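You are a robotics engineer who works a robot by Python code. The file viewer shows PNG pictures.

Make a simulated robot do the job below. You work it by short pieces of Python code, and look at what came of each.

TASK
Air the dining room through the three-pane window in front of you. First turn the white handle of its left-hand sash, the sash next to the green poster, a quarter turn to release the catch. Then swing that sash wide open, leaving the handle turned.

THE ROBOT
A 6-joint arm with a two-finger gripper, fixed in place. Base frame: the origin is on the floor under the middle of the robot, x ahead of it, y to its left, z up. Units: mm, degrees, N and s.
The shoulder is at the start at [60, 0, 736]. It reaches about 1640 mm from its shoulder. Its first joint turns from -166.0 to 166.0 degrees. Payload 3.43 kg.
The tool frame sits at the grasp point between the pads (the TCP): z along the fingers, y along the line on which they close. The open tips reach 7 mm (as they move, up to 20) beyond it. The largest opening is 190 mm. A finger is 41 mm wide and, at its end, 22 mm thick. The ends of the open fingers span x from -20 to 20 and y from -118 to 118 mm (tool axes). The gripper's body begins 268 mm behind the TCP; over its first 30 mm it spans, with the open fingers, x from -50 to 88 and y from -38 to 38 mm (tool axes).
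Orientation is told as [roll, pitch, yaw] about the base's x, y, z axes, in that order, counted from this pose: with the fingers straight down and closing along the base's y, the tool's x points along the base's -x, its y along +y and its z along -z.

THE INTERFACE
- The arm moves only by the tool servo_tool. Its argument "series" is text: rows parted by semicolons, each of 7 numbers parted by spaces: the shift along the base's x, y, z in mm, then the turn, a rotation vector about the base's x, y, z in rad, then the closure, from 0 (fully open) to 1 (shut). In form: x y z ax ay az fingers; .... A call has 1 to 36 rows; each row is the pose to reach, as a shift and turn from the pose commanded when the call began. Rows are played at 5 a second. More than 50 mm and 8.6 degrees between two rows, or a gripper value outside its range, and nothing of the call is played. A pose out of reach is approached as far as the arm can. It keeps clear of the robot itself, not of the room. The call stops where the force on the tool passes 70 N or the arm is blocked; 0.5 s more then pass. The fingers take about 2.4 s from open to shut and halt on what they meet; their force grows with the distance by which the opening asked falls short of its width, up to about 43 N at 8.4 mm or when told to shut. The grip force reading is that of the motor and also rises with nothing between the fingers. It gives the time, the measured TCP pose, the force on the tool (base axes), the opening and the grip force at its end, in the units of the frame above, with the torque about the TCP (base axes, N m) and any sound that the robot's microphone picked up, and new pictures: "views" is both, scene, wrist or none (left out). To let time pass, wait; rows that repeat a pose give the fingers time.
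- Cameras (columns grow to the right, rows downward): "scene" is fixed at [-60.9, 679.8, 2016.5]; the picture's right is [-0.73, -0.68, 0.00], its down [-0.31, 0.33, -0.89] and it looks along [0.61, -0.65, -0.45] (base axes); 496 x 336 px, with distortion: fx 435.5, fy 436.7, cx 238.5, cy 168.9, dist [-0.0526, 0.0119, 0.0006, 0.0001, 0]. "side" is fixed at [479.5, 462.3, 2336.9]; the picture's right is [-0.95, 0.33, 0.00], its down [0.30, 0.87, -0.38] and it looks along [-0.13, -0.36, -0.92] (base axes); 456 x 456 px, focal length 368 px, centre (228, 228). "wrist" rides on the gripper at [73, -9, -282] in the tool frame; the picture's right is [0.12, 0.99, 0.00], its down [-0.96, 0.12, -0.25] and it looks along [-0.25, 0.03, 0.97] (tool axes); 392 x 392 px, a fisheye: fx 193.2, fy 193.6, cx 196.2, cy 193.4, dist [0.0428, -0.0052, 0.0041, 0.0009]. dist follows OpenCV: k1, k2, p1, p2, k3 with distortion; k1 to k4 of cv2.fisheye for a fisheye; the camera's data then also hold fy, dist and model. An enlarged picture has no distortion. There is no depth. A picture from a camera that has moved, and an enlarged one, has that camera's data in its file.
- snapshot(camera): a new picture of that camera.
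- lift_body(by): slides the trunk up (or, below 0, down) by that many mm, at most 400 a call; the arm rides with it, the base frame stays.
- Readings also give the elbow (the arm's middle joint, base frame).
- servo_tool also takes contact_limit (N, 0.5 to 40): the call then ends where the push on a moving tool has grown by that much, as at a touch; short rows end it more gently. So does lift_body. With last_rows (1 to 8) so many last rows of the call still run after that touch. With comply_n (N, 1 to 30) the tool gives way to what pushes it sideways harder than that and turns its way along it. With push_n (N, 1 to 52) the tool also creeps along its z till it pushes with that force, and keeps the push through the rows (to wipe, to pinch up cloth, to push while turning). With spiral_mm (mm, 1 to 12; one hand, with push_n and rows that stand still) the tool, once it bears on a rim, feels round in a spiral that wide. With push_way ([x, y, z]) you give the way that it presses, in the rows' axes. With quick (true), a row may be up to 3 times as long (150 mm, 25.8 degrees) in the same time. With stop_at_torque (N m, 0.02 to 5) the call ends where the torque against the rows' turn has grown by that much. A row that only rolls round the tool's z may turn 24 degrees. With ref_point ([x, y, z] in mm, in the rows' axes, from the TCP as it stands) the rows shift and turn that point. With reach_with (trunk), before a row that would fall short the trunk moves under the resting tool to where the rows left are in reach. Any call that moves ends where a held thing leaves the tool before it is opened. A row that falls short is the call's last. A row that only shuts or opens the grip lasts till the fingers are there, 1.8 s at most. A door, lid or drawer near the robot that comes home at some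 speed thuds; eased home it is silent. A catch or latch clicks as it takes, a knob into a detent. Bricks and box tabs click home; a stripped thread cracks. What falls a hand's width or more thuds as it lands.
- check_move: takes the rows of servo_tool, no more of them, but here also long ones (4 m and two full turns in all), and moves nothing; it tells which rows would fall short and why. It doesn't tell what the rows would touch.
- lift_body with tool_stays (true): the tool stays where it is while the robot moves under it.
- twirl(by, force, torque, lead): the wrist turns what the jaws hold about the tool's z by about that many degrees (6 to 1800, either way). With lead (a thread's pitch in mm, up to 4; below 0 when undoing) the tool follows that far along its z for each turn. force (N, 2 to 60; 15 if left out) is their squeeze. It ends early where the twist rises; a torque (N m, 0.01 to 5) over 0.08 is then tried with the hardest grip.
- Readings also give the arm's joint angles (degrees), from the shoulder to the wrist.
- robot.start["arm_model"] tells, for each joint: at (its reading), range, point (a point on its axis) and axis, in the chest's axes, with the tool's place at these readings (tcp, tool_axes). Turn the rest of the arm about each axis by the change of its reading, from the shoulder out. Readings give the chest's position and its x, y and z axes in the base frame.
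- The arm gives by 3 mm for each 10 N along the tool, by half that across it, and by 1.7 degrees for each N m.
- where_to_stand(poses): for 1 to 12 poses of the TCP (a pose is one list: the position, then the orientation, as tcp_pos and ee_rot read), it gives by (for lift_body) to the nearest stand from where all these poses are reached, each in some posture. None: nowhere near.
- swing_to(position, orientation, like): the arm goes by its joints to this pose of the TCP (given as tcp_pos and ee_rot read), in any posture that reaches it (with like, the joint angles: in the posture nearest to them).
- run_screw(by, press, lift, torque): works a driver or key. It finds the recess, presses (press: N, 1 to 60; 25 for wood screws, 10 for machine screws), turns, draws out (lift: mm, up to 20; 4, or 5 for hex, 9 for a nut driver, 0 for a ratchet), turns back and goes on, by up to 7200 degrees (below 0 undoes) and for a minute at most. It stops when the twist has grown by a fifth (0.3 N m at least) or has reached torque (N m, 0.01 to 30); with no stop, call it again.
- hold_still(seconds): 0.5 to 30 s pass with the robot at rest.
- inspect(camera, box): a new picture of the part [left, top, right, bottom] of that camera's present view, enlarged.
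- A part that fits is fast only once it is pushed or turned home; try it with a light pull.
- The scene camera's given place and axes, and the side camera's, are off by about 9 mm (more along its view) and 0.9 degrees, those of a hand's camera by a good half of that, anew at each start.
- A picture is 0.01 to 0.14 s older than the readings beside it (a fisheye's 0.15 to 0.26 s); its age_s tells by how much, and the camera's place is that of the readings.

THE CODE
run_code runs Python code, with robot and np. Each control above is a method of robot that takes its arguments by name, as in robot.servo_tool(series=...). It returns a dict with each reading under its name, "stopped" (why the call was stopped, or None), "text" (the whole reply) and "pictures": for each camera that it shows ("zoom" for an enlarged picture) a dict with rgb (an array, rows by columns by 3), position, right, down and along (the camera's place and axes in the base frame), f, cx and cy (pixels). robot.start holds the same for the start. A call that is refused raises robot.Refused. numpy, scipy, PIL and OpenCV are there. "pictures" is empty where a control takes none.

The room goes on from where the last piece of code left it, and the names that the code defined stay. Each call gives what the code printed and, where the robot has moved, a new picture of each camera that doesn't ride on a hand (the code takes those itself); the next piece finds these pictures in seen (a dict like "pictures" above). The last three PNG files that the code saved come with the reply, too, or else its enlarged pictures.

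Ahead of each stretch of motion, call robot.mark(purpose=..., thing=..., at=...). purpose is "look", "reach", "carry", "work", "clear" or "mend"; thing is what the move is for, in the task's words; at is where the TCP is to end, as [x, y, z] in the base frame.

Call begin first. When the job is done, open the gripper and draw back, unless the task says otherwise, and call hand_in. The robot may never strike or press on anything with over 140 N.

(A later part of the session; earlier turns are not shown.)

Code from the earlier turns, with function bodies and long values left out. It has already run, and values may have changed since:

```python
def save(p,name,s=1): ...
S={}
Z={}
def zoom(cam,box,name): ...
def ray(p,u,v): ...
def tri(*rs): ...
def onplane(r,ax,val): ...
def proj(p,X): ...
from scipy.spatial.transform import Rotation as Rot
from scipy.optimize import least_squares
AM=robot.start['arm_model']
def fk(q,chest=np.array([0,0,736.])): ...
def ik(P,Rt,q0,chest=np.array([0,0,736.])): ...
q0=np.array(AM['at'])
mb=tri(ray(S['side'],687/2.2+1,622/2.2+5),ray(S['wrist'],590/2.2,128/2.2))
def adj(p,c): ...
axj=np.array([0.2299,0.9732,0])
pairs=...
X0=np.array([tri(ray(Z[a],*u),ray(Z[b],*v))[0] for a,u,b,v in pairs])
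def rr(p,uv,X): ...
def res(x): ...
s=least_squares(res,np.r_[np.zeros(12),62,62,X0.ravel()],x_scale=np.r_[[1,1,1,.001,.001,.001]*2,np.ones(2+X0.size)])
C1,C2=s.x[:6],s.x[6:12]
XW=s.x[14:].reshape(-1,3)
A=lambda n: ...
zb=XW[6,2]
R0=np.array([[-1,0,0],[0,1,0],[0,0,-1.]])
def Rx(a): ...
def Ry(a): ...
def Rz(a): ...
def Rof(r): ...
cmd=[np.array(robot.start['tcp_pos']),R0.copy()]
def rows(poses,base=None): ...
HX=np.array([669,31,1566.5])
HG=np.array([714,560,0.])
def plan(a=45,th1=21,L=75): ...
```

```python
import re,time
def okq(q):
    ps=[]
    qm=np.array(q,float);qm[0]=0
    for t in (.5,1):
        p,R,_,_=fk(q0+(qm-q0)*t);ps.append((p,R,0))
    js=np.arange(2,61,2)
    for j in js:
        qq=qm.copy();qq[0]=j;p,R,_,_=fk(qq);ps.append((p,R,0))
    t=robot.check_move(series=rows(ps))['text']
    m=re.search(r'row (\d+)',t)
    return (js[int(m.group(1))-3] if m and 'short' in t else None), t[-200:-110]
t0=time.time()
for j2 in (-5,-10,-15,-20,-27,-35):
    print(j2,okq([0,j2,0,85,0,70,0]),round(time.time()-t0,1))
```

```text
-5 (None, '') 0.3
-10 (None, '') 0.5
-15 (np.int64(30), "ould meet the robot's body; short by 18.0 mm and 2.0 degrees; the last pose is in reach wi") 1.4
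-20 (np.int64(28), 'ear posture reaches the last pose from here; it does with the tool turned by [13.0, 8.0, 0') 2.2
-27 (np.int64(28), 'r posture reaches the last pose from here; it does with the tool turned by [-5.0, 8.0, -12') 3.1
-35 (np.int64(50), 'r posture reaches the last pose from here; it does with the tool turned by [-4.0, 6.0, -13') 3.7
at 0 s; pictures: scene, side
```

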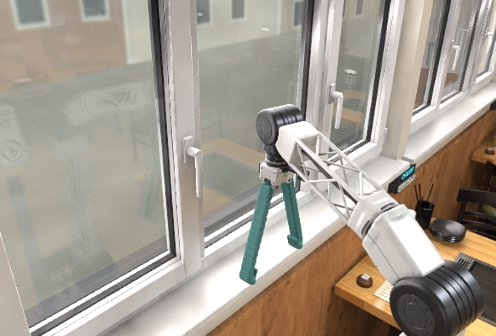

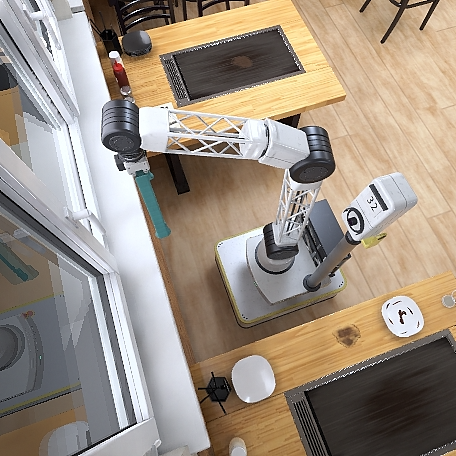

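```python
def Ryp(yaw,pitch):
    z=np.array([np.cos(np.radians(pitch))*np.cos(np.radians(yaw)),np.cos(np.radians(pitch))*np.sin(np.radians(yaw)),np.sin(np.radians(pitch))])
    x=np.array([-np.sin(np.radians(yaw)),np.cos(np.radians(yaw)),0]);return np.stack([x,np.cross(z,x),z],1)
def door(th,n,l,z): return HG+Rz(-th)@np.array([n,-l,z])
def plan(a=30,be=22,th1=20,L=78):
    Rg=Rz(-be)@Ry(-(90-a))@R0; G=HX+[0,0,-L]
    rv=Rot.from_matrix(Rg@R0.T).as_rotvec()
    out=[]
    for t in (.33,.66,1): out.append((cmd[0]+(G-Rz(-be)@[70,0,6]-cmd[0])*t,Rot.from_rotvec(rv*t).as_matrix()@R0,0))
    out.append((G,Rg,0))
    for ph in range(15,91,15): out.append((HX+Rx(ph)@(G-HX),Rx(ph)@Rg,0))
    P1,R1,_=out[-1];print(R1.round(2))
    for th in np.linspace(0,th1,6)[1:]: out.append((HG+Rz(-th)@(P1-HG),Rz(-th)@R1,0))
    out.append((door(th1,-90,515,1560),Ryp(16,-28),0))
    out.append((door(th1,-80,580,1540),Ryp(14,-35),0))
    out.append((door(th1,-20,615,1510),Ryp(18,-42),0))
    out.append((door(th1,75,615,1480),Ryp(30,-48),0))
    out.append((door(th1,105,575,1470),Ryp(40,-50),0))
    out.append((door(th1,105,535,1460),Ryp(48,-50),0))
    for th in np.linspace(th1,88,8): out.append((door(th,90,535,1460),Ryp(50+(th-th1)/(88-th1)*35,-50),0))
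    out.append((door(88,190,535,1460),Ryp(85,-50),0))
    return out
def sim(pl,q=q0):
    for P,R,g in pl:
        q,e=ik(P,R,q);_,_,pts,_=fk(q)
        print(P.round(),R[:,2].round(2),q.round(),round(e,1),'wrist',pts[5].round(),'elbow',pts[3].round())
pl=plan();sim(pl)
print(robot.check_move(series=rows(pl))['text'])
```

```text
[[-0.46  0.37  0.8 ]
 [ 0.87  0.    0.5 ]
 [ 0.19  0.93 -0.32]]
[ 559.  -57. 1310.] [ 0.33 -0.08 -0.94] [  3. -10.   0.  75.  -4.  95.   2.] 0.0 wrist [ 423.  -22. 1700.] elbow [ -21.    5. 1441.]
[ 581.   -1. 1395.] [ 0.61 -0.2  -0.77] [-17. -16.   0.  78. -21.  84.  26.] 0.0 wrist [ 329.   81. 1714.] elbow [ -82.  -43. 1430.]
[ 604.   57. 1482.] [ 0.8  -0.32 -0.5 ] [-42. -17.   0.  81. -52.  83.  55.] 0.0 wrist [ 271.  192. 1690.] elbow [ -57. -106. 1428.]
[ 669.   31. 1488.] [ 0.8  -0.32 -0.5 ] [-31. -14.   0.  79. -46.  75.  48.] 0.0 wrist [ 336.  166. 1696.] elbow [ -44.  -63. 1435.]
[ 669.   51. 1491.] [ 0.8  -0.18 -0.57] [-25. -14.   0.  74. -32.  73.  51.] 0.0 wrist [ 336.  128. 1726.] elbow [ -49.  -51. 1435.]
[ 669.   70. 1499.] [ 0.8  -0.03 -0.6 ] [-17. -14.   0.  72. -16.  71.  52.] 0.0 wrist [ 336.   83. 1746.] elbow [ -57.  -35. 1435.]
[ 669.   86. 1511.] [ 0.8   0.12 -0.58] [ -7. -14.   0.  71.   1.  69.  52.] 0.0 wrist [ 336.   35. 1753.] elbow [ -65.  -16. 1434.]
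[ 669.   99. 1528.] [ 0.8   0.27 -0.53] [  3. -14.   0.  72.  20.  68.  52.] 0.0 wrist [ 336.  -14. 1748.] elbow [ -71.    7. 1433.]
[ 669.  106. 1546.] [ 0.8   0.4  -0.44] [ 12. -15.   0.  75.  37.  67.  52.] 0.0 wrist [ 336.  -59. 1730.] elbow [ -74.   29. 1432.]
[ 669.  109. 1566.] [ 0.8   0.5  -0.32] [ 20. -16.   0.  79.  53.  68.  52.] 0.0 wrist [ 336.  -98. 1701.] elbow [ -76.   49. 1430.]
[ 638.  113. 1566.] [ 0.84  0.44 -0.32] [ 17. -19.   0.  81.  48.  64.  57.] 0.0 wrist [ 291.  -71. 1701.] elbow [-121.   55. 1420.]
[ 607.  120. 1566.] [ 0.86  0.38 -0.32] [ 12. -23.   0.  83.  40.  60.  65.] 0.0 wrist [ 248.  -39. 1701.] elbow [-165.   47. 1407.]
[ 576.  128. 1566.] [ 0.89  0.32 -0.32] [  2. -26.   0.  84.  26.  55.  78.] 0.0 wrist [ 207.   -5. 1701.] elbow [-205.   10. 1394.]
[ 546.  139. 1567.] [ 0.91  0.26 -0.32] [-16. -28.   0.  85.  -0.  52. 102.] 0.0 wrist [ 169.   31. 1701.] elbow [-220.  -80. 1383.]
[ 517.  152. 1566.] [ 0.93  0.2  -0.32] [-44. -29.   0.  85. -35.  61. 132.] 0.0 wrist [ 133.   71. 1701.] elbow [-156. -208. 1379.]
[ 453.  107. 1560.] [ 0.85  0.24 -0.47] [ -8. -29.   0.  77.   7.  71.  84.] 0.0 wrist [ 101.    6. 1755.] elbow [-243.  -44. 1376.]
[ 440.   42. 1540.] [ 0.79  0.2  -0.57] [ 38. -27.   0.  73.  40.  92.  55.] 0.0 wrist [ 111.  -40. 1778.] elbow [-155.  169. 1390.]
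[ 485.  -11. 1510.] [ 0.71  0.23 -0.67] [ 39. -19.   0.  69.  39.  97.  50.] 0.0 wrist [ 192. -106. 1788.] elbow [ -88.  120. 1419.]
[ 574.  -44. 1480.] [ 0.58  0.33 -0.74] [ 34.  -8.   0.  61.  38. 102.  43.] 0.0 wrist [ 334. -182. 1788.] elbow [  16.   29. 1443.]
[ 616.  -16. 1470.] [ 0.49  0.41 -0.77] [ 28.  -3.   0.  56.  38. 105.  39.] 0.0 wrist [ 412. -188. 1788.] elbow [  73.   -7. 1445.]
[ 630.   21. 1460.] [ 0.43  0.48 -0.77] [ 24.  -1.   0.  56.  40. 106.  36.] 0.0 wrist [ 451. -177. 1778.] elbow [  94.  -15. 1444.]
[ 616.   26. 1460.] [ 0.41  0.49 -0.77] [ 25.  -1.   0.  56.  41. 108.  34.] 0.0 wrist [ 444. -178. 1778.] elbow [  88.  -13. 1445.]
[ 527.   51. 1460.] [ 0.37  0.53 -0.77] [ 28.  -7.   0.  62.  44. 112.  29.] 0.0 wrist [ 374. -168. 1778.] elbow [  28.   17. 1444.]
[ 444.   90. 1460.] [ 0.32  0.56 -0.77] [ 29. -12.   0.  66.  46. 116.  25.] 0.0 wrist [ 310. -141. 1778.] elbow [ -26.   49. 1438.]
[ 368.  142. 1460.] [ 0.27  0.58 -0.77] [ 27. -17.   0.  69.  47. 119.  25.] 0.0 wrist [ 255. -100. 1778.] elbow [ -80.   72. 1428.]
[ 303.  206. 1460.] [ 0.22  0.6  -0.77] [ 16. -21.   0.  71.  46. 117.  30.] 0.0 wrist [ 211.  -44. 1778.] elbow [-138.   58. 1415.]
[ 249.  281. 1460.] [ 0.17  0.62 -0.77] [-11. -23.   0.  72.  37. 107.  45.] 0.0 wrist [ 180.   23. 1778.] elbow [-169.  -44. 1406.]
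[ 208.  363. 1460.] [ 0.11  0.63 -0.77] [-45. -22.   0.  72.  22.  95.  64.] 0.0 wrist [ 162.  101. 1778.] elbow [ -95. -153. 1411.]
[ 182.  451. 1460.] [ 0.06  0.64 -0.77] [-62. -17.   0.  69.  15.  90.  72.] 0.0 wrist [ 159.  186. 1778.] elbow [ -18. -145. 1426.]
[ 186.  351. 1460.] [ 0.06  0.64 -0.77] [-40. -22.   0.  72.  27.  99.  57.] 0.0 wrist [ 163.   86. 1778.] elbow [-113. -144. 1409.]
would fall short: row 17, 18, 19, 20, 21, 22, 23, 24, 25, 26, 27, 28, 29, 30 (row 17: the arm would meet the robot's body; short by 27.0 mm and 3.0 degrees; another posture of the arm reaches the last pose; with reach_with the robot looks for a place from which the rows are in reach)
at 0 s; pictures: scene, side
```

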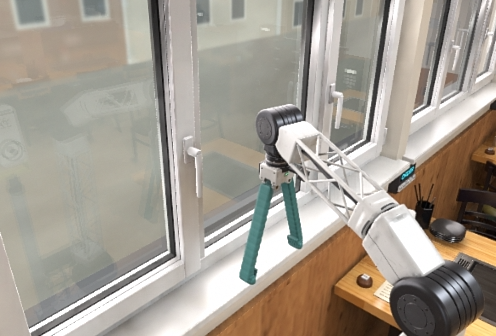

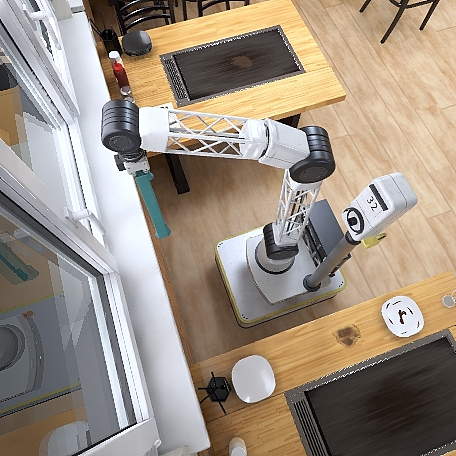

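```python
def hand_spheres(w):
    P=[];r=[]
    for z in np.linspace(5,-268,15):
        t=max(0,-z)/268; y=(w/2+11)*(1-t)+24*t
        for sy in(-1,1):
            for sx in(-1,1): P.append([sx*10,sy*y,z]);r.append(13+4*t)
    for x in(-20,20,60):
        for z in(-292,-325):P.append([x,0,z]);r.append(46)
    P.append([88,-9,-295]);r.append(36)
    P.append([0,0,-360]);r.append(48)
    P.append([0,0,-415]);r.append(66)
    return np.array(P),np.array(r)
def sdbox(P,lo,hi):
    c=(np.array(lo)+hi)/2;h=(np.array(hi)-lo)/2;q=np.abs(P-c)-h
    return np.linalg.norm(np.maximum(q,0),axis=1)+np.minimum(q.max(1),0)
TH=70
def dists(P,R,w,th):
    hp,hr=hand_spheres(w);W=hp@R.T+P;D=(W-HG)@Rz(-th)
    return (sdbox(D,[0,-560,1164],[TH,0,1970])-hr, sdbox(D,[-55,-541,1556],[0,-400,1577])-hr, np.minimum(712-W[:,0],sdbox(W,[560,-2000,0],[900,2000,1150]))-hr)
def opt_trans(Pa,Ra,Pb,Rb,th,wa,wb,N=14,m=32):
    t=np.linspace(0,1,N+1);rv=Rot.from_matrix(Rb@Ra.T).as_rotvec()
    from scipy.interpolate import CubicSpline
    z=lambda s:Pa[2]+(Pb[2]-Pa[2])*s
    cs=CubicSpline([0,.3,.55,.8,1],[Pa,door(th,-90,560,z(.25)),door(th,-20,630,z(.55)),door(th,100,620,z(.85)),Pb])
    x0=np.c_[cs(t),np.outer(t,rv)*300]
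    def f(x):
        X=np.vstack([x0[0],x.reshape(-1,6),x0[-1]]);r=[np.diff(X,axis=0).ravel()*.15,np.diff(X,2,axis=0).ravel()*.6]
        for i in range(1,N):
            P=X[i,:3];R=Rot.from_rotvec(X[i,3:]/300).as_matrix()@Ra
            d1,d2,d3=dists(P,R,wa+(wb-wa)*t[i],th);W=P-415*R[:,2]
            r+=[np.maximum(0,m-d1)*1.5,np.maximum(0,min(m,8*i)-d2)*1.5,np.maximum(0,m-d3)*1.5,[max(0,-W[1]-.34*(W[0]-60))*2,max(0,125-W[0])*2]]
        return np.concatenate(r)
    s=least_squares(f,x0[1:-1].ravel(),max_nfev=40)
    X=np.vstack([x0[0],s.x.reshape(-1,6),x0[-1]])
    return [(x[:3],Rot.from_rotvec(x[3:]/300).as_matrix()@Ra,0) for x in X]
t0=time.time()
a_,be_,th1=32,15,19
pl=plan(a_,be_,th1)[:15]
P1,R1,_=pl[-1]
Rr=Ryp(14,-26);Pr=P1-45*R1[:,2]
def push(th,n=92,l=528): return door(th,n,l,1305),Ryp(56+(th-19)/69*40,-62),0
Pb,Rb,_=push(th1,112)
tr=opt_trans(Pr,Rr,Pb,Rb,th1,45,10)
pl2=pl+tr[::2]+[push(t) for t in np.linspace(th1,88,8)]
sim(pl2)
print([[round(d.min()) for d in dists(P,R,30,th1)] for P,R,_ in tr])
print(robot.check_move(series=rows(pl2))['text'],time.time()-t0)
```

```text
[[-0.51  0.26  0.82]
 [ 0.85  0.    0.53]
 [ 0.14  0.97 -0.22]]
[ 559.  -59. 1310.] [ 0.32 -0.06 -0.94] [  6. -10.   0.  75.  -1.  96.  -1.] 0.0 wrist [ 424.  -36. 1702.] elbow [ -17.    8. 1441.]
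[ 580.   -6. 1395.] [ 0.61 -0.13 -0.78] [-10. -16.   0.  77. -14.  83.  17.] 0.0 wrist [ 328.   48. 1720.] elbow [ -89.  -27. 1429.]
[ 601.   49. 1482.] [ 0.82 -0.22 -0.53] [-35. -19.   0.  81. -42.  76.  44.] 0.0 wrist [ 261.  140. 1702.] elbow [ -92. -106. 1421.]
[ 669.   31. 1488.] [ 0.82 -0.22 -0.53] [-24. -15.   0.  78. -35.  70.  37.] 0.0 wrist [ 329.  122. 1708.] elbow [ -66.  -57. 1432.]
[ 669.   51. 1491.] [ 0.82 -0.07 -0.57] [-17. -15.   0.  75. -20.  68.  38.] 0.0 wrist [ 329.   82. 1727.] elbow [ -74.  -41. 1431.]
[ 669.   70. 1499.] [ 0.82  0.07 -0.57] [ -8. -15.   0.  75.  -3.  66.  39.] 0.0 wrist [ 329.   39. 1735.] elbow [ -82.  -21. 1431.]
[ 669.   86. 1511.] [ 0.82  0.22 -0.53] [  1. -16.   0.  75.  15.  64.  38.] 0.0 wrist [ 329.   -5. 1731.] elbow [ -88.    3. 1430.]
[ 669.   99. 1528.] [ 0.82  0.35 -0.46] [ 10. -16.   0.  78.  32.  64.  38.] 0.0 wrist [ 329.  -46. 1716.] elbow [ -91.   26. 1429.]
[ 669.  106. 1546.] [ 0.82  0.46 -0.35] [ 17. -17.   0.  81.  49.  64.  38.] 0.0 wrist [ 329.  -83. 1691.] elbow [ -93.   47. 1427.]
[ 669.  109. 1566.] [ 0.82  0.53 -0.22] [ 22. -18.   0.  86.  63.  64.  40.] 0.0 wrist [ 329. -111. 1658.] elbow [ -95.   64. 1425.]
[ 639.  113. 1566.] [ 0.85  0.47 -0.22] [ 20. -21.   0.  88.  59.  60.  44.] 0.0 wrist [ 285.  -84. 1658.] elbow [-139.   74. 1413.]
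[ 610.  119. 1566.] [ 0.88  0.42 -0.22] [ 16. -25.   0.  90.  52.  55.  51.] 0.0 wrist [ 244.  -54. 1658.] elbow [-183.   71. 1399.]
[ 581.  127. 1567.] [ 0.91  0.36 -0.22] [  9. -28.   0.  91.  40.  49.  62.] 0.0 wrist [ 204.  -22. 1658.] elbow [-227.   43. 1383.]
[ 552.  137. 1566.] [ 0.93  0.3  -0.22] [ -7. -31.   0.  92.  15.  43.  84.] 0.0 wrist [ 167.   13. 1658.] elbow [-256.  -40. 1370.]
[ 525.  148. 1566.] [ 0.95  0.23 -0.22] [-35. -32.   0.  92. -29.  47. 124.] 0.0 wrist [ 132.   51. 1658.] elbow [-211. -194. 1362.]
[ 482.  138. 1576.] [ 0.87  0.22 -0.44] [-38. -27.   0.  76. -23.  71. 109.] 0.0 wrist [ 120.   47. 1758.] elbow [-160. -174. 1388.]
[ 445.   93. 1518.] [ 0.74  0.22 -0.64] [ -2. -25.   0.  72.  11.  84.  74.] 0.0 wrist [ 139.    3. 1783.] elbow [-199.   -9. 1396.]
[ 446.   37. 1471.] [ 0.6   0.18 -0.78] [ 16. -21.   0.  68.  20.  98.  56.] 0.0 wrist [ 198.  -38. 1794.] elbow [-137.   55. 1415.]
[ 478.  -15. 1431.] [ 0.47  0.15 -0.87] [ 19. -15.   0.  66.  17. 104.  46.] 0.0 wrist [ 282.  -76. 1792.] elbow [ -66.   43. 1433.]
[ 533.  -49. 1397.] [ 0.37  0.15 -0.92] [ 19.  -8.   0.  63.  15. 106.  40.] 0.0 wrist [ 380. -109. 1777.] elbow [   9.   17. 1443.]
[ 594.  -59. 1365.] [ 0.3   0.19 -0.93] [ 19.  -2.   0.  61.  17. 107.  35.] 0.0 wrist [ 469. -139. 1752.] elbow [  78.   -6. 1445.]
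[ 639.  -39. 1335.] [ 0.27  0.29 -0.92] [ 19.   1.   0.  62.  22. 106.  30.] 0.0 wrist [ 529. -158. 1716.] elbow [ 116.  -19. 1443.]
[ 648.   24. 1305.] [ 0.26  0.39 -0.88] [ 16.  -1.   0.  70.  27. 100.  25.] 0.0 wrist [ 539. -137. 1671.] elbow [  95.  -10. 1444.]
[ 629.   31. 1305.] [ 0.26  0.39 -0.88] [ 16.  -3.   0.  72.  27. 100.  26.] 0.0 wrist [ 520. -131. 1671.] elbow [  75.   -4. 1445.]
[ 540.   53. 1305.] [ 0.22  0.41 -0.88] [ 17.  -8.   0.  77.  28. 103.  20.] 0.0 wrist [ 447. -118. 1671.] elbow [   6.   16. 1443.]
[ 456.   90. 1305.] [ 0.18  0.43 -0.88] [ 16. -14.   0.  82.  29. 106.  17.] 0.0 wrist [ 381.  -89. 1671.] elbow [ -59.   33. 1434.]
[ 379.  142. 1305.] [ 0.14  0.45 -0.88] [ 10. -19.   0.  85.  29. 108.  18.] 0.0 wrist [ 322.  -45. 1671.] elbow [-121.   31. 1421.]
[ 312.  205. 1305.] [ 0.09  0.46 -0.88] [ -4. -23.   0.  87.  28. 106.  25.] 0.0 wrist [ 275.   14. 1671.] elbow [-167.  -15. 1408.]
[ 258.  279. 1305.] [ 0.04  0.47 -0.88] [-25. -24.   0.  88.  24. 100.  39.] 0.0 wrist [ 239.   85. 1671.] elbow [-157. -104. 1403.]
[ 216.  361. 1305.] [-0.    0.47 -0.88] [-47. -22.   0.  87.  19.  94.  51.] 0.0 wrist [ 217.  167. 1671.] elbow [ -88. -157. 1412.]
[ 190.  450. 1305.] [-0.05  0.47 -0.88] [-60. -17.   0.  84.  16.  90.  57.] 0.0 wrist [ 210.  256. 1671.] elbow [ -19. -135. 1428.]
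[[50, 9, 199], [63, 8, 219], [67, 19, 231], [61, 34, 234], [48, 53, 228], [37, 64, 215], [31, 75, 195], [31, 85, 169], [34, 91, 139], [31, 96, 109], [29, 102, 79], [35, 96, 54], [37, 91, 36], [30, 81, 26], [7, 60, 29]]
every row is in reach 3.7254583835601807
at 0 s; pictures: scene, side
```

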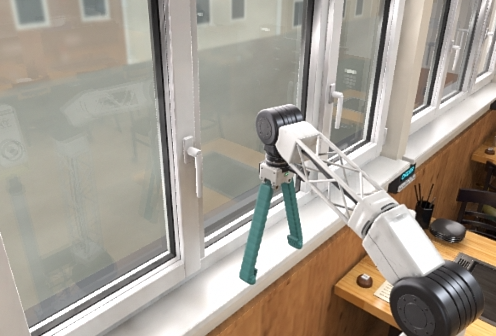

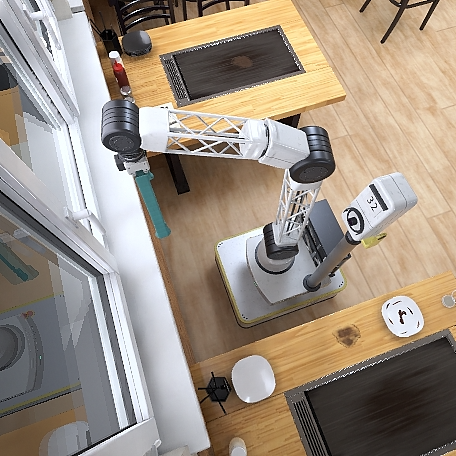

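```python
a_,be_,L_=30,16,78
Rg=Rz(-be_)@Ry(-(90-a_))@R0;G=HX+[0,0,-L_]
PRE=G-Rz(-be_)@[68,0,4]
def ease(t): return t*t*(3-2*t)
def show(r):
    print('stopped',r['stopped']);print(r['text'])
def go(poses,**k):
    r=robot.servo_tool(series=rows(poses),**k)
    if r['stopped'] or 'comply_n' in k: cmd[0]=np.array(r['tcp_pos']);cmd[1]=Rof(r)
    else: cmd[0]=poses[-1][0].copy();cmd[1]=poses[-1][1].copy()
    show(r);print('err',np.array(r['tcp_pos'])-poses[-1][0],np.degrees(Rot.from_matrix(Rof(r)@poses[-1][1].T).as_rotvec()))
    return r
rv=Rot.from_matrix(Rg@R0.T).as_rotvec();N=14
ps=[(cmd[0]+(PRE-cmd[0])*ease(i/N),Rot.from_rotvec(rv*ease(i/N)).as_matrix()@R0,0.75*min(1,i/12)) for i in range(1,N+1)]
print([[round(d.min()) for d in dists(P,R,190*(1-g),0)] for P,R,g in ps])
print(robot.check_move(series=rows(ps))['text'])
robot.mark(purpose='reach',thing='white handle of the left-hand sash',at=G.tolist())
r=go(ps,views='wrist')
W1=r['pictures']['wrist'];save(W1,'w1.png',2.2);r1=r
print(proj(W1,XW[:3]))
```

```text
[[146, 120, 61], [149, 122, 71], [143, 123, 87], [135, 128, 105], [127, 138, 125], [119, 150, 117], [110, 147, 108], [103, 138, 101], [96, 124, 94], [90, 108, 88], [85, 91, 83], [83, 77, 81], [80, 66, 78], [79, 62, 77]]
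every row is in reach
stopped None
time: 3.5
tcp_pos: [604.6, 49.9, 1484.1]
ee_rot: [-0.1, -60.1, -15.8]
wrist_force: [-0.6, 0.0, 0.5]
wrist_torque: [0.0, -0.01, 0.02]
gripper_width: 46.8
grasp_force: 0.2
joint angles: [-37.0, -19.4, 0.0, 82.8, -45.5, 75.8, 47.4]
elbow: [-89.5, -117.2, 1417.2]
joints allow a turn about the tool's z of: [120.0, -220.0]
trunk travel left (down, up): [-111.0, 129.0]
chest position: [0.5, 0.5, 736.0]
chest axes: [[1.0, 0.0, 0.0001], [0.0, 1.0, 0.0], [-0.0001, 0.0, 1.0]]
err [ 0.97  0.16 -0.4 ] [-0.08 -0.08  0.11]
[[189.14 249.63]
 [196.71 184.69]
 [193.15 249.3 ]]
at 4 s; pictures: scene, side, w1.png
```

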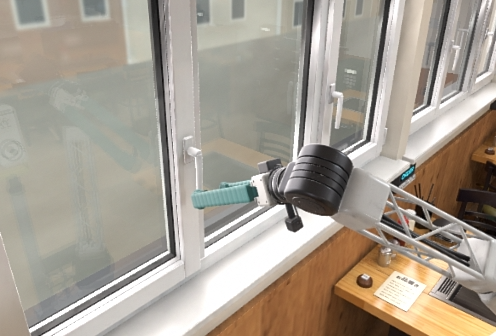

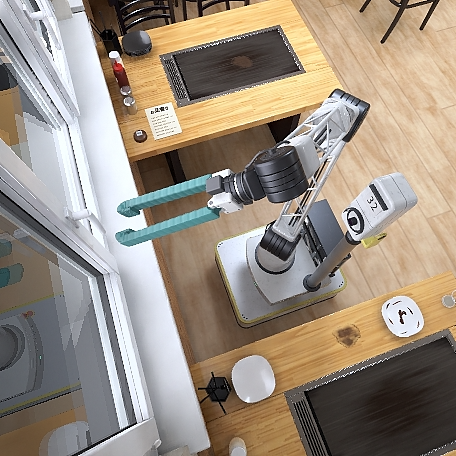

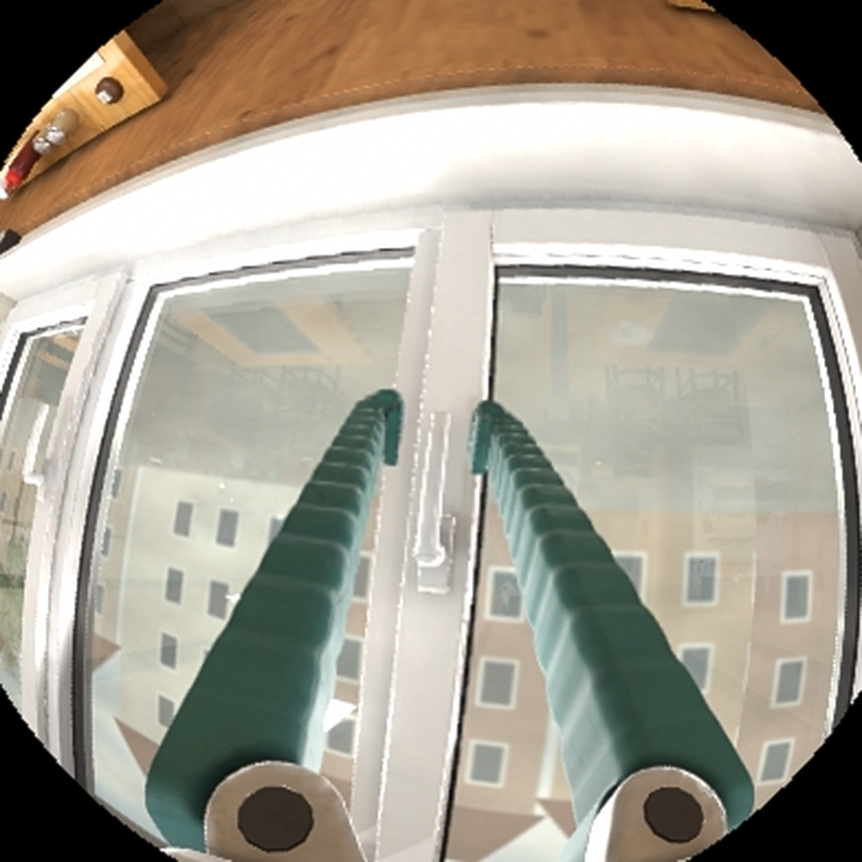

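```python
zoom('wrist',[148,172,248,276],'wr_h')
zoom('side',[60,180,150,270],'si_h2')
zoom('scene',[160,130,250,215],'sc_h2')
P=np.array(r1['tcp_pos']);R=Rof(r1)
pts=[P+R@np.array([x,y,z]) for y in(-23.4,23.4) for x in(-20,20) for z in (-15,18)]
print(proj(Z['wr_h'],pts));print(proj(Z['wr_h'],XW[:5]))
print(proj(A('si_h2'),pts));print(proj(A('sc_h2'),pts))
```

```text
wr_h (392, 392, 3) {'position': array([ 330.9,  118.2, 1560.7]), 'right': array([ 0.22,  0.97, -0.1 ]), 'down': array([0.29, 0.04, 0.96]), 'along': array([ 0.93, -0.24, -0.27]), 'f': 682.6, 'cx': 188.5, 'cy': 77.0, 'age_s': 0.219}
si_h2 (456, 456, 3) {'position': array([ 479.5,  462.3, 2336.9]), 'right': array([-0.95,  0.33,  0.  ]), 'down': array([ 0.3 ,  0.87, -0.38]), 'along': array([-0.13, -0.36, -0.92]), 'f': 1865.3, 'cx': 851.2, 'cy': 243.2, 'age_s': 0.034}
sc_h2 (331, 496, 3) {'position': array([ -60.9,  679.8, 2016.5]), 'right': array([-0.73, -0.68,  0.  ]), 'down': array([-0.31,  0.33, -0.89]), 'along': array([ 0.61, -0.65, -0.45]), 'f': 1694.0, 'cx': 378.6, 'cy': 151.3, 'age_s': 0.046}
[[128.16 131.97]
 [134.36 108.61]
 [137.85  37.45]
 [143.24  23.27]
 [240.39 144.65]
 [235.18 120.11]
 [254.07  51.05]
 [247.27  35.51]]
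[[162.93 280.36]
 [190.31  46.28]
 [177.45 279.04]
 [174.74 348.52]
 [210.04 218.11]]
[[333.16 163.79]
 [283.81 180.79]
 [390.88 189.69]
 [342.33 205.72]
 [329.16 253.16]
 [278.94 269.04]
 [388.11 276.39]
 [338.71 291.35]]
[[309.47 209.12]
 [288.22 213.34]
 [325.77 270.45]
 [304.09 273.03]
 [243.26 227.81]
 [223.38 231.6 ]
 [259.92 290.41]
 [239.59 292.5 ]]
at 4 s; pictures: wr_h.png, si_h2.png, sc_h2.png
```

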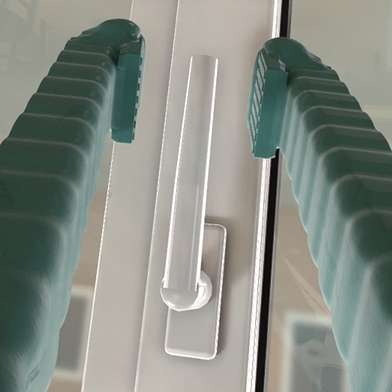

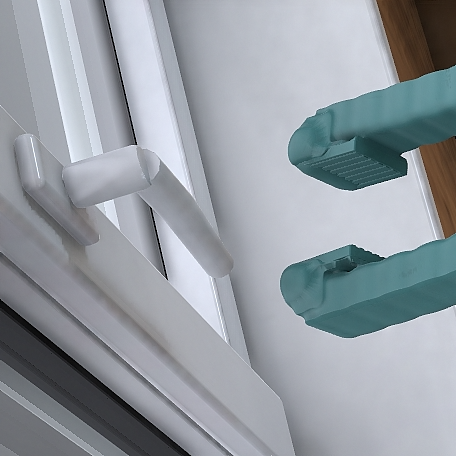

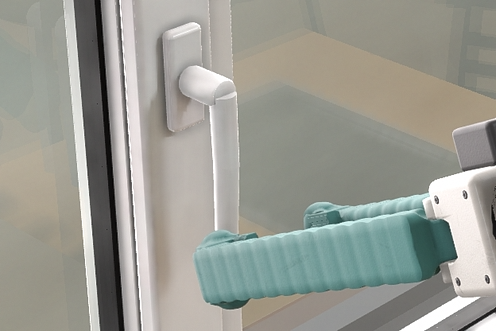

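```python
p=zoom('side',[110,194,166,250],'si_p');save(p,'si_p.png',2)
p=zoom('wrist',[166,170,230,234],'wr_p');save(p,'wr_p.png',2)
p=zoom('wrist',[172,226,222,276],'wr_n');save(p,'wr_n.png',2)
```

```text
si_p (456, 456, 3) {'position': array([ 479.5,  462.3, 2336.9]), 'right': array([-0.95,  0.33,  0.  ]), 'down': array([ 0.3 ,  0.87, -0.38]), 'along': array([-0.13, -0.36, -0.92]), 'f': 2997.9, 'cx': 960.9, 'cy': 276.9, 'age_s': 0.034}
wr_p (392, 392, 3) {'position': array([ 330.9,  118.2, 1560.7]), 'right': array([ 0.22,  0.97, -0.1 ]), 'down': array([0.29, 0.04, 0.96]), 'along': array([ 0.93, -0.24, -0.27]), 'f': 1158.2, 'cx': 184.6, 'cy': 142.7, 'age_s': 0.219}
wr_n (392, 392, 3) {'position': array([ 330.9,  118.2, 1560.7]), 'right': array([ 0.22,  0.97, -0.1 ]), 'down': array([0.29, 0.04, 0.96]), 'along': array([ 0.93, -0.24, -0.27]), 'f': 1382.4, 'cx': 189.5, 'cy': -235.1, 'age_s': 0.219}
at 4 s; pictures: si_p.png, wr_p.png, wr_n.png
```

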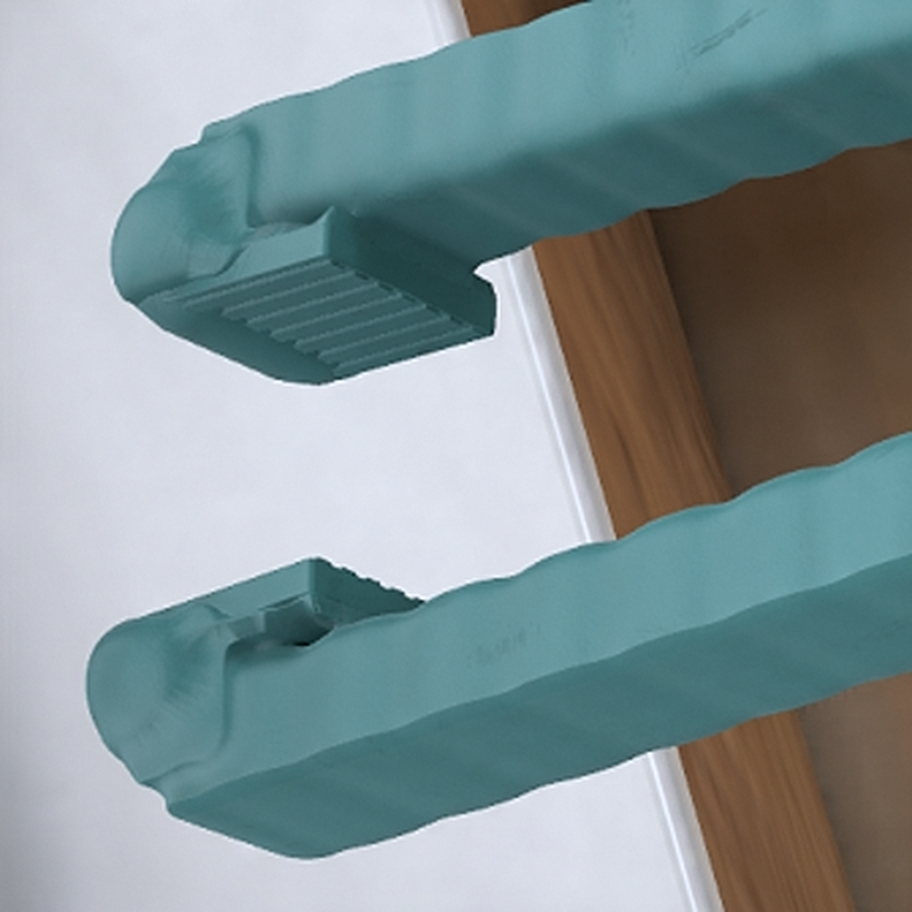

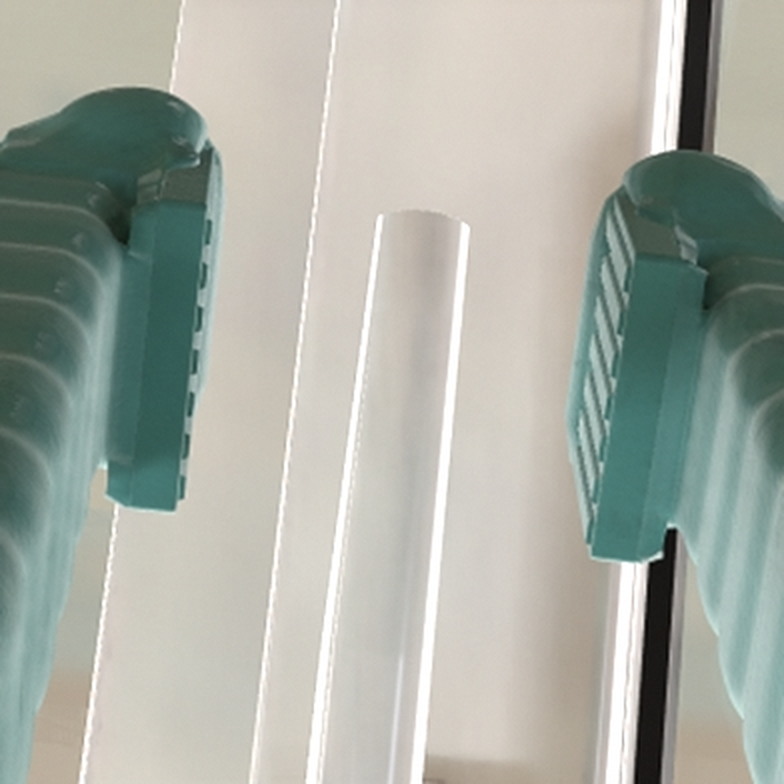

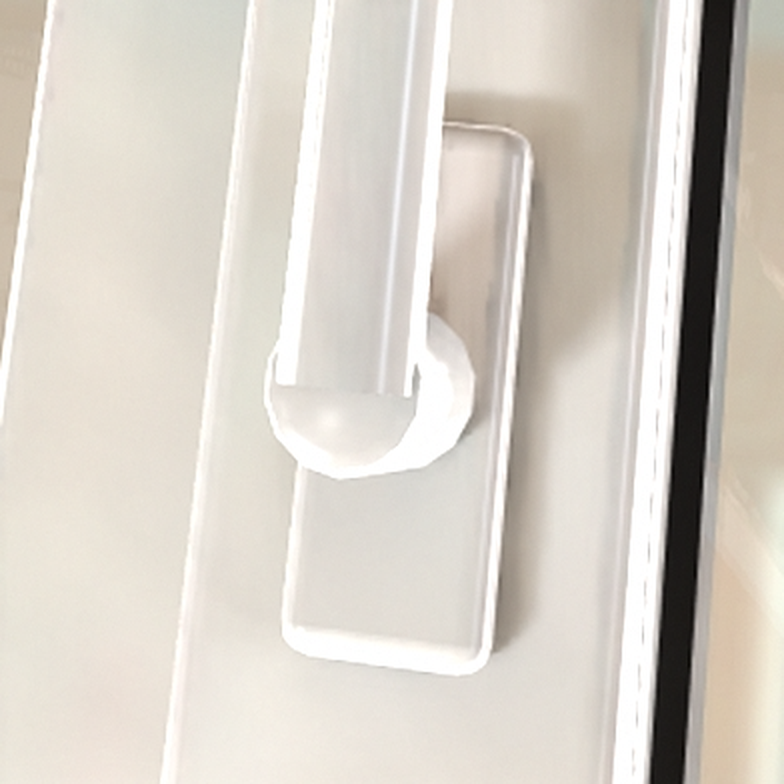

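```python
Pt=np.array(r1['tcp_pos']);Rt=Rof(r1);Z['wr_full']=W1
def res2(x):
    c={'sc':x[:6],'si':x[6:12],'wr':x[12:18]};w=x[18:20];hx,zn,hy=x[20:23];X=x[23:].reshape(-1,3)
    r=[c['sc'][:3]/7,c['sc'][3:]/np.radians(.6),c['si'][:3]/7,c['si'][3:]/np.radians(.6),c['wr'][:3]/3.5,c['wr'][3:]/np.radians(.35),(w-[45,60])/10,[(hx-18)/3,(zn+18)/3,(hy-23.4)/1]]
    A=lambda n:adj(Z[n],c[n[:2]])
    W=np.array([537.6,-112.8,1639.4])+w[0]*axj;E=np.array([73.6,-3,1445.4])+w[1]*axj
    r+=[rr(A('sc_wr'),(184,115),W)/1.5,rr(A('si_fing'),(159,155),W)/1.5,rr(A('sc_el'),(191,246),E)/1.5,rr(A('si_el'),(290,292),E)/1.5]
    T=np.array([537.4,-6,1220.])
    r+=[rr(A('sc_fing'),(160,286),T)/5,rr(A('si_fing'),(280,412),T)/5]
    for n,uv,sx,sy in [('wr_p',(213,205),1,-1),('wr_p',(181,512),-1,-1),('wr_p',(630,257),1,1),('wr_p',(587,556),-1,1),('si_p',(322,256),-1,-1),('si_p',(494,334),1,-1),('si_p',(313,556),-1,1)]:
        r.append(rr(A(n),np.array(uv)/2,Pt+Rt@[sx*hx,sy*hy,zn])/.5)
    for (a,u,b,v),P in zip(pairs,X): r+=[rr(A(a),u,P)/1.5,rr(A(b),v,P)/1.5]
    r+=[rr(A('wr_n'),(171,199),X[0])/.6,rr(A('wr_p'),(211.5,108),X[1])/1,rr(A('wr_n'),(192.5,327.5),X[3])/1,rr(A('wr_n'),(264,70),X[4])/1.5,rr(A('wr_n'),(200,194),X[2])/1,rr(A('wr_full'),(443/2.2,211/2.2),X[5])/3,rr(A('wr_full'),(492/2.2,210/2.2),X[6])/3]
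    r.append([(X[0,2]-X[2,2])/1,(X[5,2]-X[6,2])/2,((X[5,1]+X[6,1])/2-X[2,1])/3,(X[0,1]-X[1,1])/1])
    return np.concatenate(r)
s=least_squares(res2,np.r_[C1,C2,np.zeros(6),45,60,18,-18,23.4,XW.ravel()],x_scale=np.r_[[1,1,1,.001,.001,.001]*3,np.ones(5+XW.size)])
CC={'sc':s.x[:6],'si':s.x[6:12],'wr':s.x[12:18]}
for k,c in CC.items():print(k,c[:3],np.degrees(c[3:]))
print(s.x[18:23],s.cost);XW2=s.x[23:].reshape(-1,3);print(XW2)
A=lambda n:adj(Z[n],CC[n[:2]])
zb=XW2[6,2]
print('joint bottom L',onplane(ray(A('si_hinge'),205,309),2,zb),'top L',onplane(ray(A('si_hinge'),187,314),2,XW2[7,2]))
for z in (zb,zb+20,zb+40): print('hinge bot',onplane(ray(A('si_hinge2'),236,317),2,z))
# lever centre at grip height: side silhouette midline x wrist midline
def plane(p,u1,u2):
    o,d1=ray(p,*u1);_,d2=ray(p,*u2);n=np.cross(d1,d2);n/=np.linalg.norm(n);return n,n@o
pls=[plane(A('si_h'),(270,188),(318,248)),plane(A('wr_p'),(186,370),(210,120)),plane(A('sc_h'),(255.5,190),(257,285))]
Am=np.array([p[0] for p in pls]);bm=np.array([p[1] for p in pls])
print(np.linalg.lstsq(Am[:,:2],bm-Am[:,2]*1490,rcond=None)[:2])
p=zoom('wrist',[340,80,392,150],'wr_hinge');save(p,'wr_hinge.png',2)
```

```text
sc [-11.8   12.4    2.62] [-0.22 -0.01 -0.1 ]
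si [1.19 5.35 0.14] [ 0.74 -0.49 -0.43]
wr [-2.42 -2.31 -1.57] [ 0.2   0.06 -0.2 ]
[ 46.29  64.01  18.44 -25.45  24.17] 15.572455876315647
[[ 668.53   35.51 1569.04]
 [ 673.29   35.36 1446.71]
 [ 702.28   35.02 1568.44]
 [ 705.34   35.81 1601.6 ]
 [ 707.34   48.32 1534.3 ]
 [ 717.47    4.36 1164.88]
 [ 718.55   64.03 1165.14]
 [ 716.86   67.97 1224.47]]
joint bottom L [ 721.   501.7 1165.1] top L [ 721.8  498.8 1224.5]
hinge bot [ 724.4  565.5 1165.1]
hinge bot [ 720.3  563.9 1185.1]
hinge bot [ 716.1  562.2 1205.1]
(array([672.21,  35.2 ]), array([0.81]))
wr_hinge (392, 392, 3) {'position': array([ 330.9,  118.2, 1560.7]), 'right': array([ 0.22,  0.97, -0.1 ]), 'down': array([0.29, 0.04, 0.96]), 'along': array([ 0.93, -0.24, -0.27]), 'f': 469.3, 'cx': -426.7, 'cy': 496.5, 'age_s': 0.219}
at 4 s; pictures: wr_hinge.png
```

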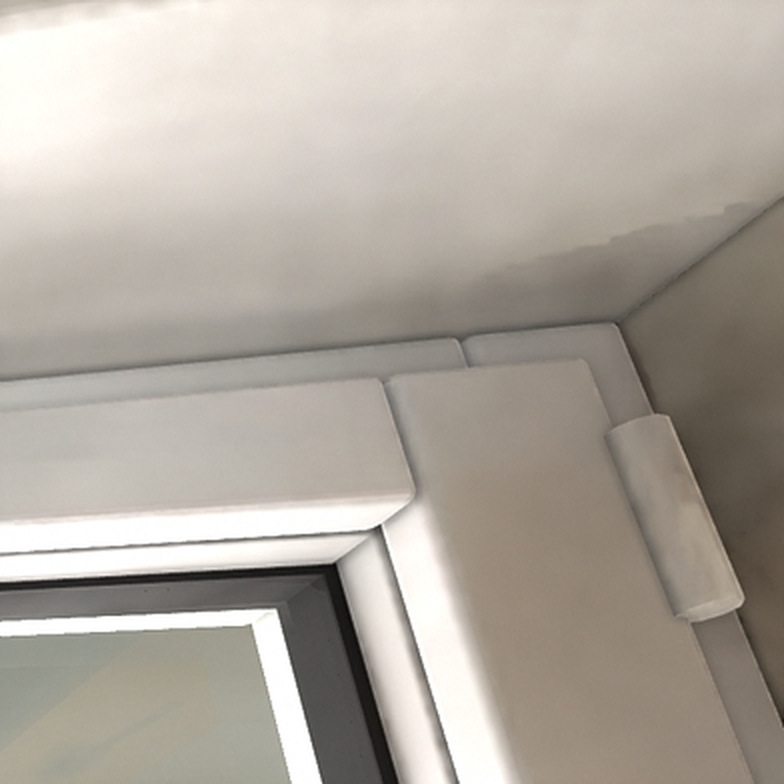

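```python
for n,u,v in [('hb',(638,427),(236,317)),('ht',(712,606),(184,372)),('jb',(385,380),(188,70))]:
    print(n,tri(ray(A('wr_hinge'),*(np.array(u)/2)),ray(A('si_hinge2'),*v)))
HX=np.array([670.5,35.2,1568.9]);G=HX+[0,0,-L_]
N=6
ps=[(cmd[0]+(G-cmd[0])*ease(i/N),Rg,0.75+0.06*i/N) for i in range(1,N+1)]+[(G,Rg,1.0)]*2
r=go(ps,views='wrist');r2=r
p=zoom('side',[60,180,150,270],'si_h3')
p=zoom('wrist',[148,172,248,290],'wr_h3');save(p,'wr_h3.png',1.5)
```

```text
hb (array([ 714.9,  562.5, 1207.7]), [0.8, 0.8])
ht (array([ 714.6,  562.9, 1286.1]), [0.2, 0.2])
jb (array([ 719.6,  501.2, 1169.9]), [0.4, 0.4])
stopped None
time: 6.2
tcp_pos: [672.8, 35.1, 1490.7]
ee_rot: [0.2, -59.8, -15.8]
wrist_force: [0.8, 5.1, 0.0]
mean force: [0.93, 4.79, -0.02]
wrist_torque: [-0.04, 0.02, 0.01]
gripper_width: 16.9
grasp_force: 42.2
joint angles: [-26.4, -15.4, 0.0, 79.3, -38.3, 69.2, 40.3]
elbow: [-67.4, -62.3, 1429.7]
joints allow a turn about the tool's z of: [130.0, -210.0]
trunk travel left (down, up): [-111.0, 129.0]
chest position: [0.6, 0.7, 736.0]
chest axes: [[1.0, 0.0003, 0.0], [-0.0003, 1.0, -0.0003], [0.0, 0.0003, 1.0]]
err [ 2.3 -0.1 -0.2] [0.15 0.16 0.37]
si_h3 (456, 456, 3) {'position': array([ 479.5,  462.3, 2336.9]), 'right': array([-0.95,  0.33,  0.  ]), 'down': array([ 0.3 ,  0.87, -0.38]), 'along': array([-0.13, -0.36, -0.92]), 'f': 1865.3, 'cx': 851.2, 'cy': 243.2, 'age_s': 0.026}
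wr_h3 (392, 392, 3) {'position': array([ 400.3,  103.1, 1569. ]), 'right': array([ 0.21,  0.97, -0.1 ]), 'down': array([0.29, 0.04, 0.96]), 'along': array([ 0.93, -0.23, -0.27]), 'f': 590.4, 'cx': 189.3, 'cy': 66.5, 'age_s': 0.212}
at 6 s; pictures: scene, side, si_h3.png, wr_h3.png
```

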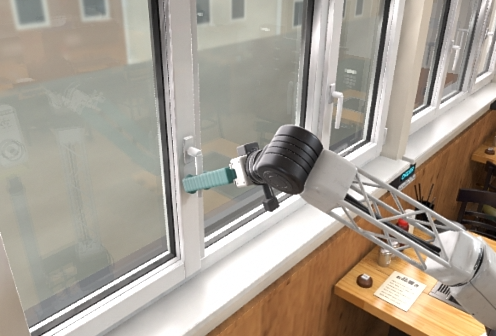

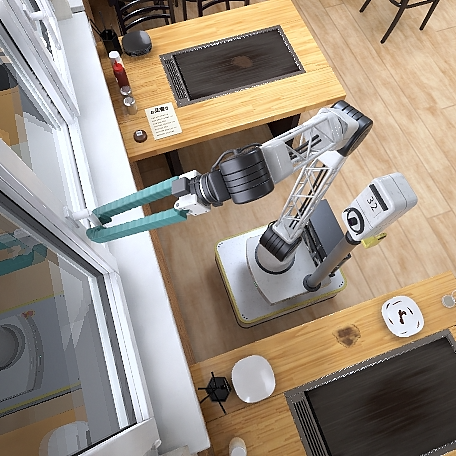

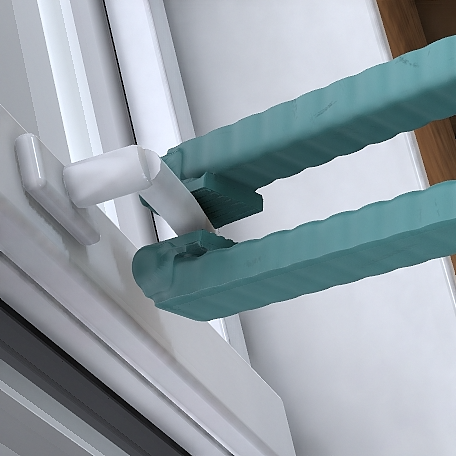

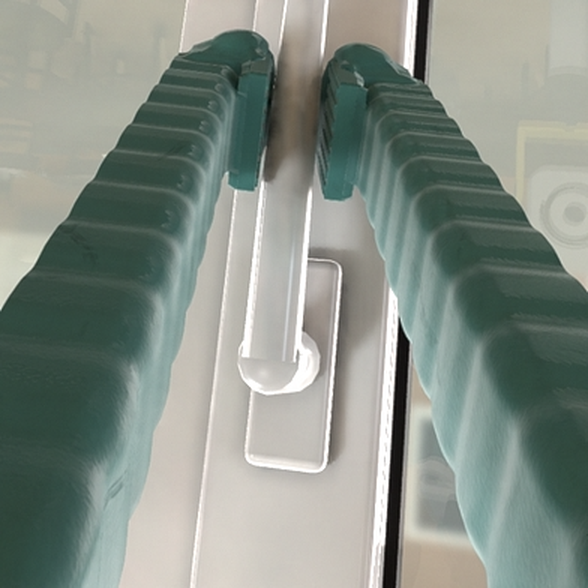

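```python
print('neck',onplane(ray(A('wr_h3'),262/1.5,367/1.5),0,668.5))
HX=np.array([670.5,35.8,1568.9]);HG=np.array([714.7,562.7,0.]);G=HX+[0,0,-L_]
phs=[3,8]+list(np.linspace(15,82,10))+[87,90]
ps=[(HX+Rx(ph)@(G-HX),Rx(ph)@Rg,1.0) for ph in phs]
t=robot.check_move(series=rows(ps))['text'];print(t)
if 'every row' in t:
    robot.mark(purpose='work',thing='white handle of the left-hand sash',at=ps[-1][0].tolist())
    r=go(ps,contact_limit=36,views='wrist');r3=r
    p=zoom('scene',[140,110,250,200],'sc_h4')
    p=zoom('side',[40,170,150,280],'si_h4')
    save(r['pictures']['wrist'],'w3.png',2)
```

```text
neck [ 668.5   34.4 1571.6]
every row is in reach
stopped None
time: 11.6
tcp_pos: [672.9, 112.4, 1561.2]
ee_rot: [75.3, 6.8, -60.6]
wrist_force: [-5.1, -4.6, -19.3]
wrist_torque: [-0.67, -0.1, 0.38]
gripper_width: 16.9
grasp_force: 42.3
joint angles: [19.5, -17.7, 0.0, 85.1, 58.0, 62.0, 43.1]
elbow: [-99.6, 56.9, 1423.8]
joints allow a turn about the tool's z of: [120.0, -210.0]
trunk travel left (down, up): [-111.0, 129.0]
chest position: [0.7, 0.4, 735.9]
chest axes: [[1.0, 0.0004, -0.0002], [-0.0004, 1.0, 0.0001], [0.0002, -0.0001, 1.0]]
err [ 2.4 -1.4 -7.7] [-1.34  0.11  0.47]
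sc_h4 (331, 496, 3) {'position': array([ -60.9,  679.8, 2016.5]), 'right': array([-0.73, -0.68,  0.  ]), 'down': array([-0.31,  0.33, -0.89]), 'along': array([ 0.61, -0.65, -0.45]), 'f': 1599.3, 'cx': 408.2, 'cy': 216.5, 'age_s': 0.05}
si_h4 (456, 456, 3) {'position': array([ 479.5,  462.3, 2336.9]), 'right': array([-0.95,  0.33,  0.  ]), 'down': array([ 0.3 ,  0.87, -0.38]), 'along': array([-0.13, -0.36, -0.92]), 'f': 1526.2, 'cx': 779.3, 'cy': 240.4, 'age_s': 0.038}
at 12 s; pictures: scene, side, sc_h4.png, si_h4.png, w3.png
```

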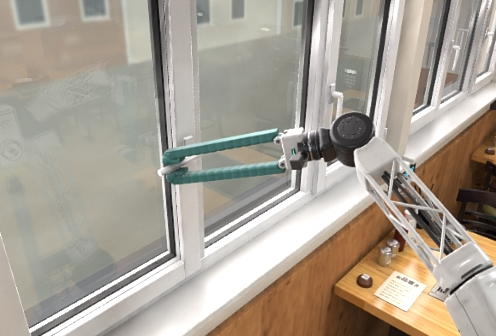

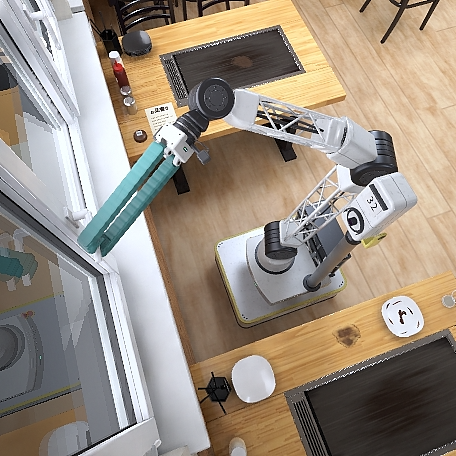

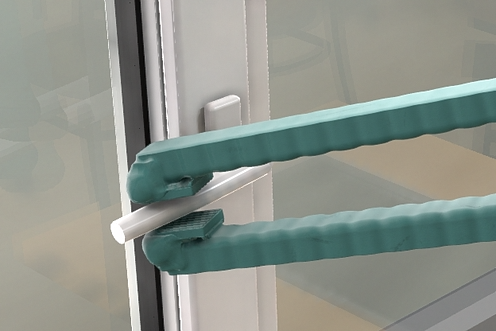

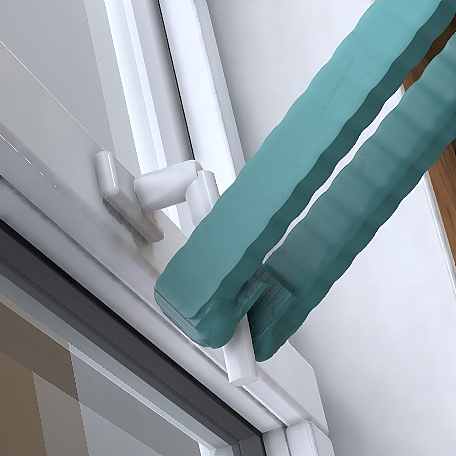

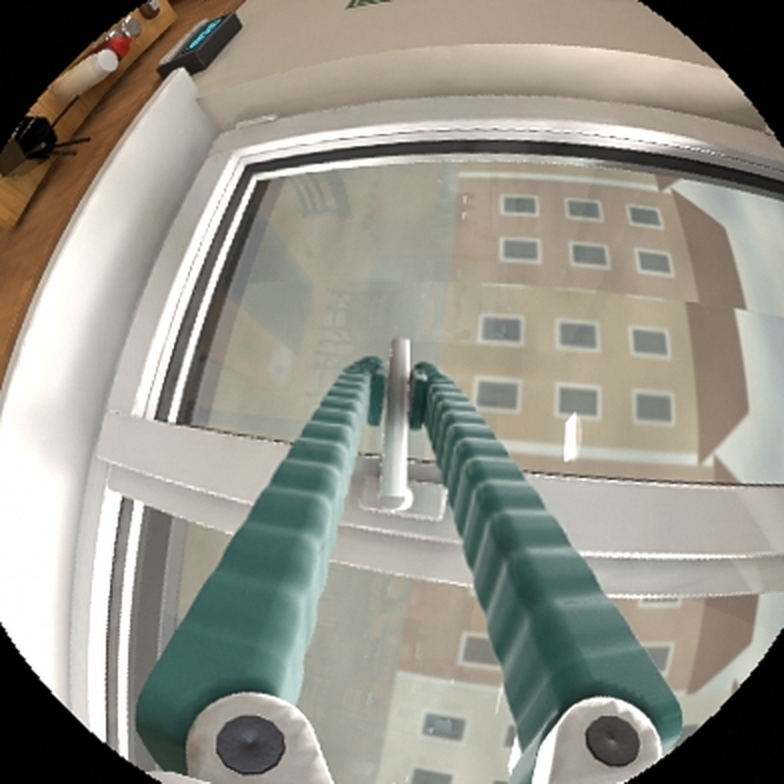

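```python
T,e=tri(ray(A('sc_h4'),118,231),ray(A('si_h4'),245,381));print(T,e,np.degrees(np.arctan2(T[1]-35.3,1569.5-T[2])))
p=zoom('wrist',[150,160,250,270],'wr_h4');save(p,'wr_h4.png',2)
print(proj(A('wr_h4'),[[668.5,35.3,1569],[673,157.5,1569],[673,157,1558]])*2)
p=zoom('wrist',[60,0,240,90],'wr_l4');save(p,'wr_l4.png',2)
q=np.array(r3['joint angles']);print(fk(q)[0]); print(ik(cmd[0],cmd[1],q))
for ph in (93,96,99):
    print(robot.check_move(series=rows([(HX+Rx(ph)@(G-HX),Rx(ph)@Rg,1.0)]))['text'])
```

```text
[ 673.6  155.  1559.1] [0.0, 0.0] 85.0343903349715
wr_h4 (392, 392, 3) {'position': array([ 401.1,   33.7, 1632.4]), 'right': array([0.22, 0.13, 0.97]), 'down': array([ 0.3 , -0.95,  0.06]), 'along': array([ 0.93,  0.27, -0.24]), 'f': 649.8, 'cx': 181.5, 'cy': 115.6, 'age_s': 0.19}
[[359.26 581.93]
 [428.47  47.26]
 [382.62  48.19]]
wr_l4 (392, 392, 3) {'position': array([ 401.1,   33.7, 1632.4]), 'right': array([0.22, 0.13, 0.97]), 'down': array([ 0.3 , -0.95,  0.06]), 'along': array([ 0.93,  0.27, -0.24]), 'f': 158.2, 'cx': 339.1, 'cy': 339.1, 'age_s': 0.19}
[ 672.3   112.78 1561.01]
(array([ 19.46, -17.89,   0.  ,  84.9 ,  58.37,  61.58,  44.34]), np.float64(3.1285207296111693e-12))
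every row is in reach
every row is in reach
every row is in reach
at 12 s; pictures: scene, side, wr_h4.png, wr_l4.png
```

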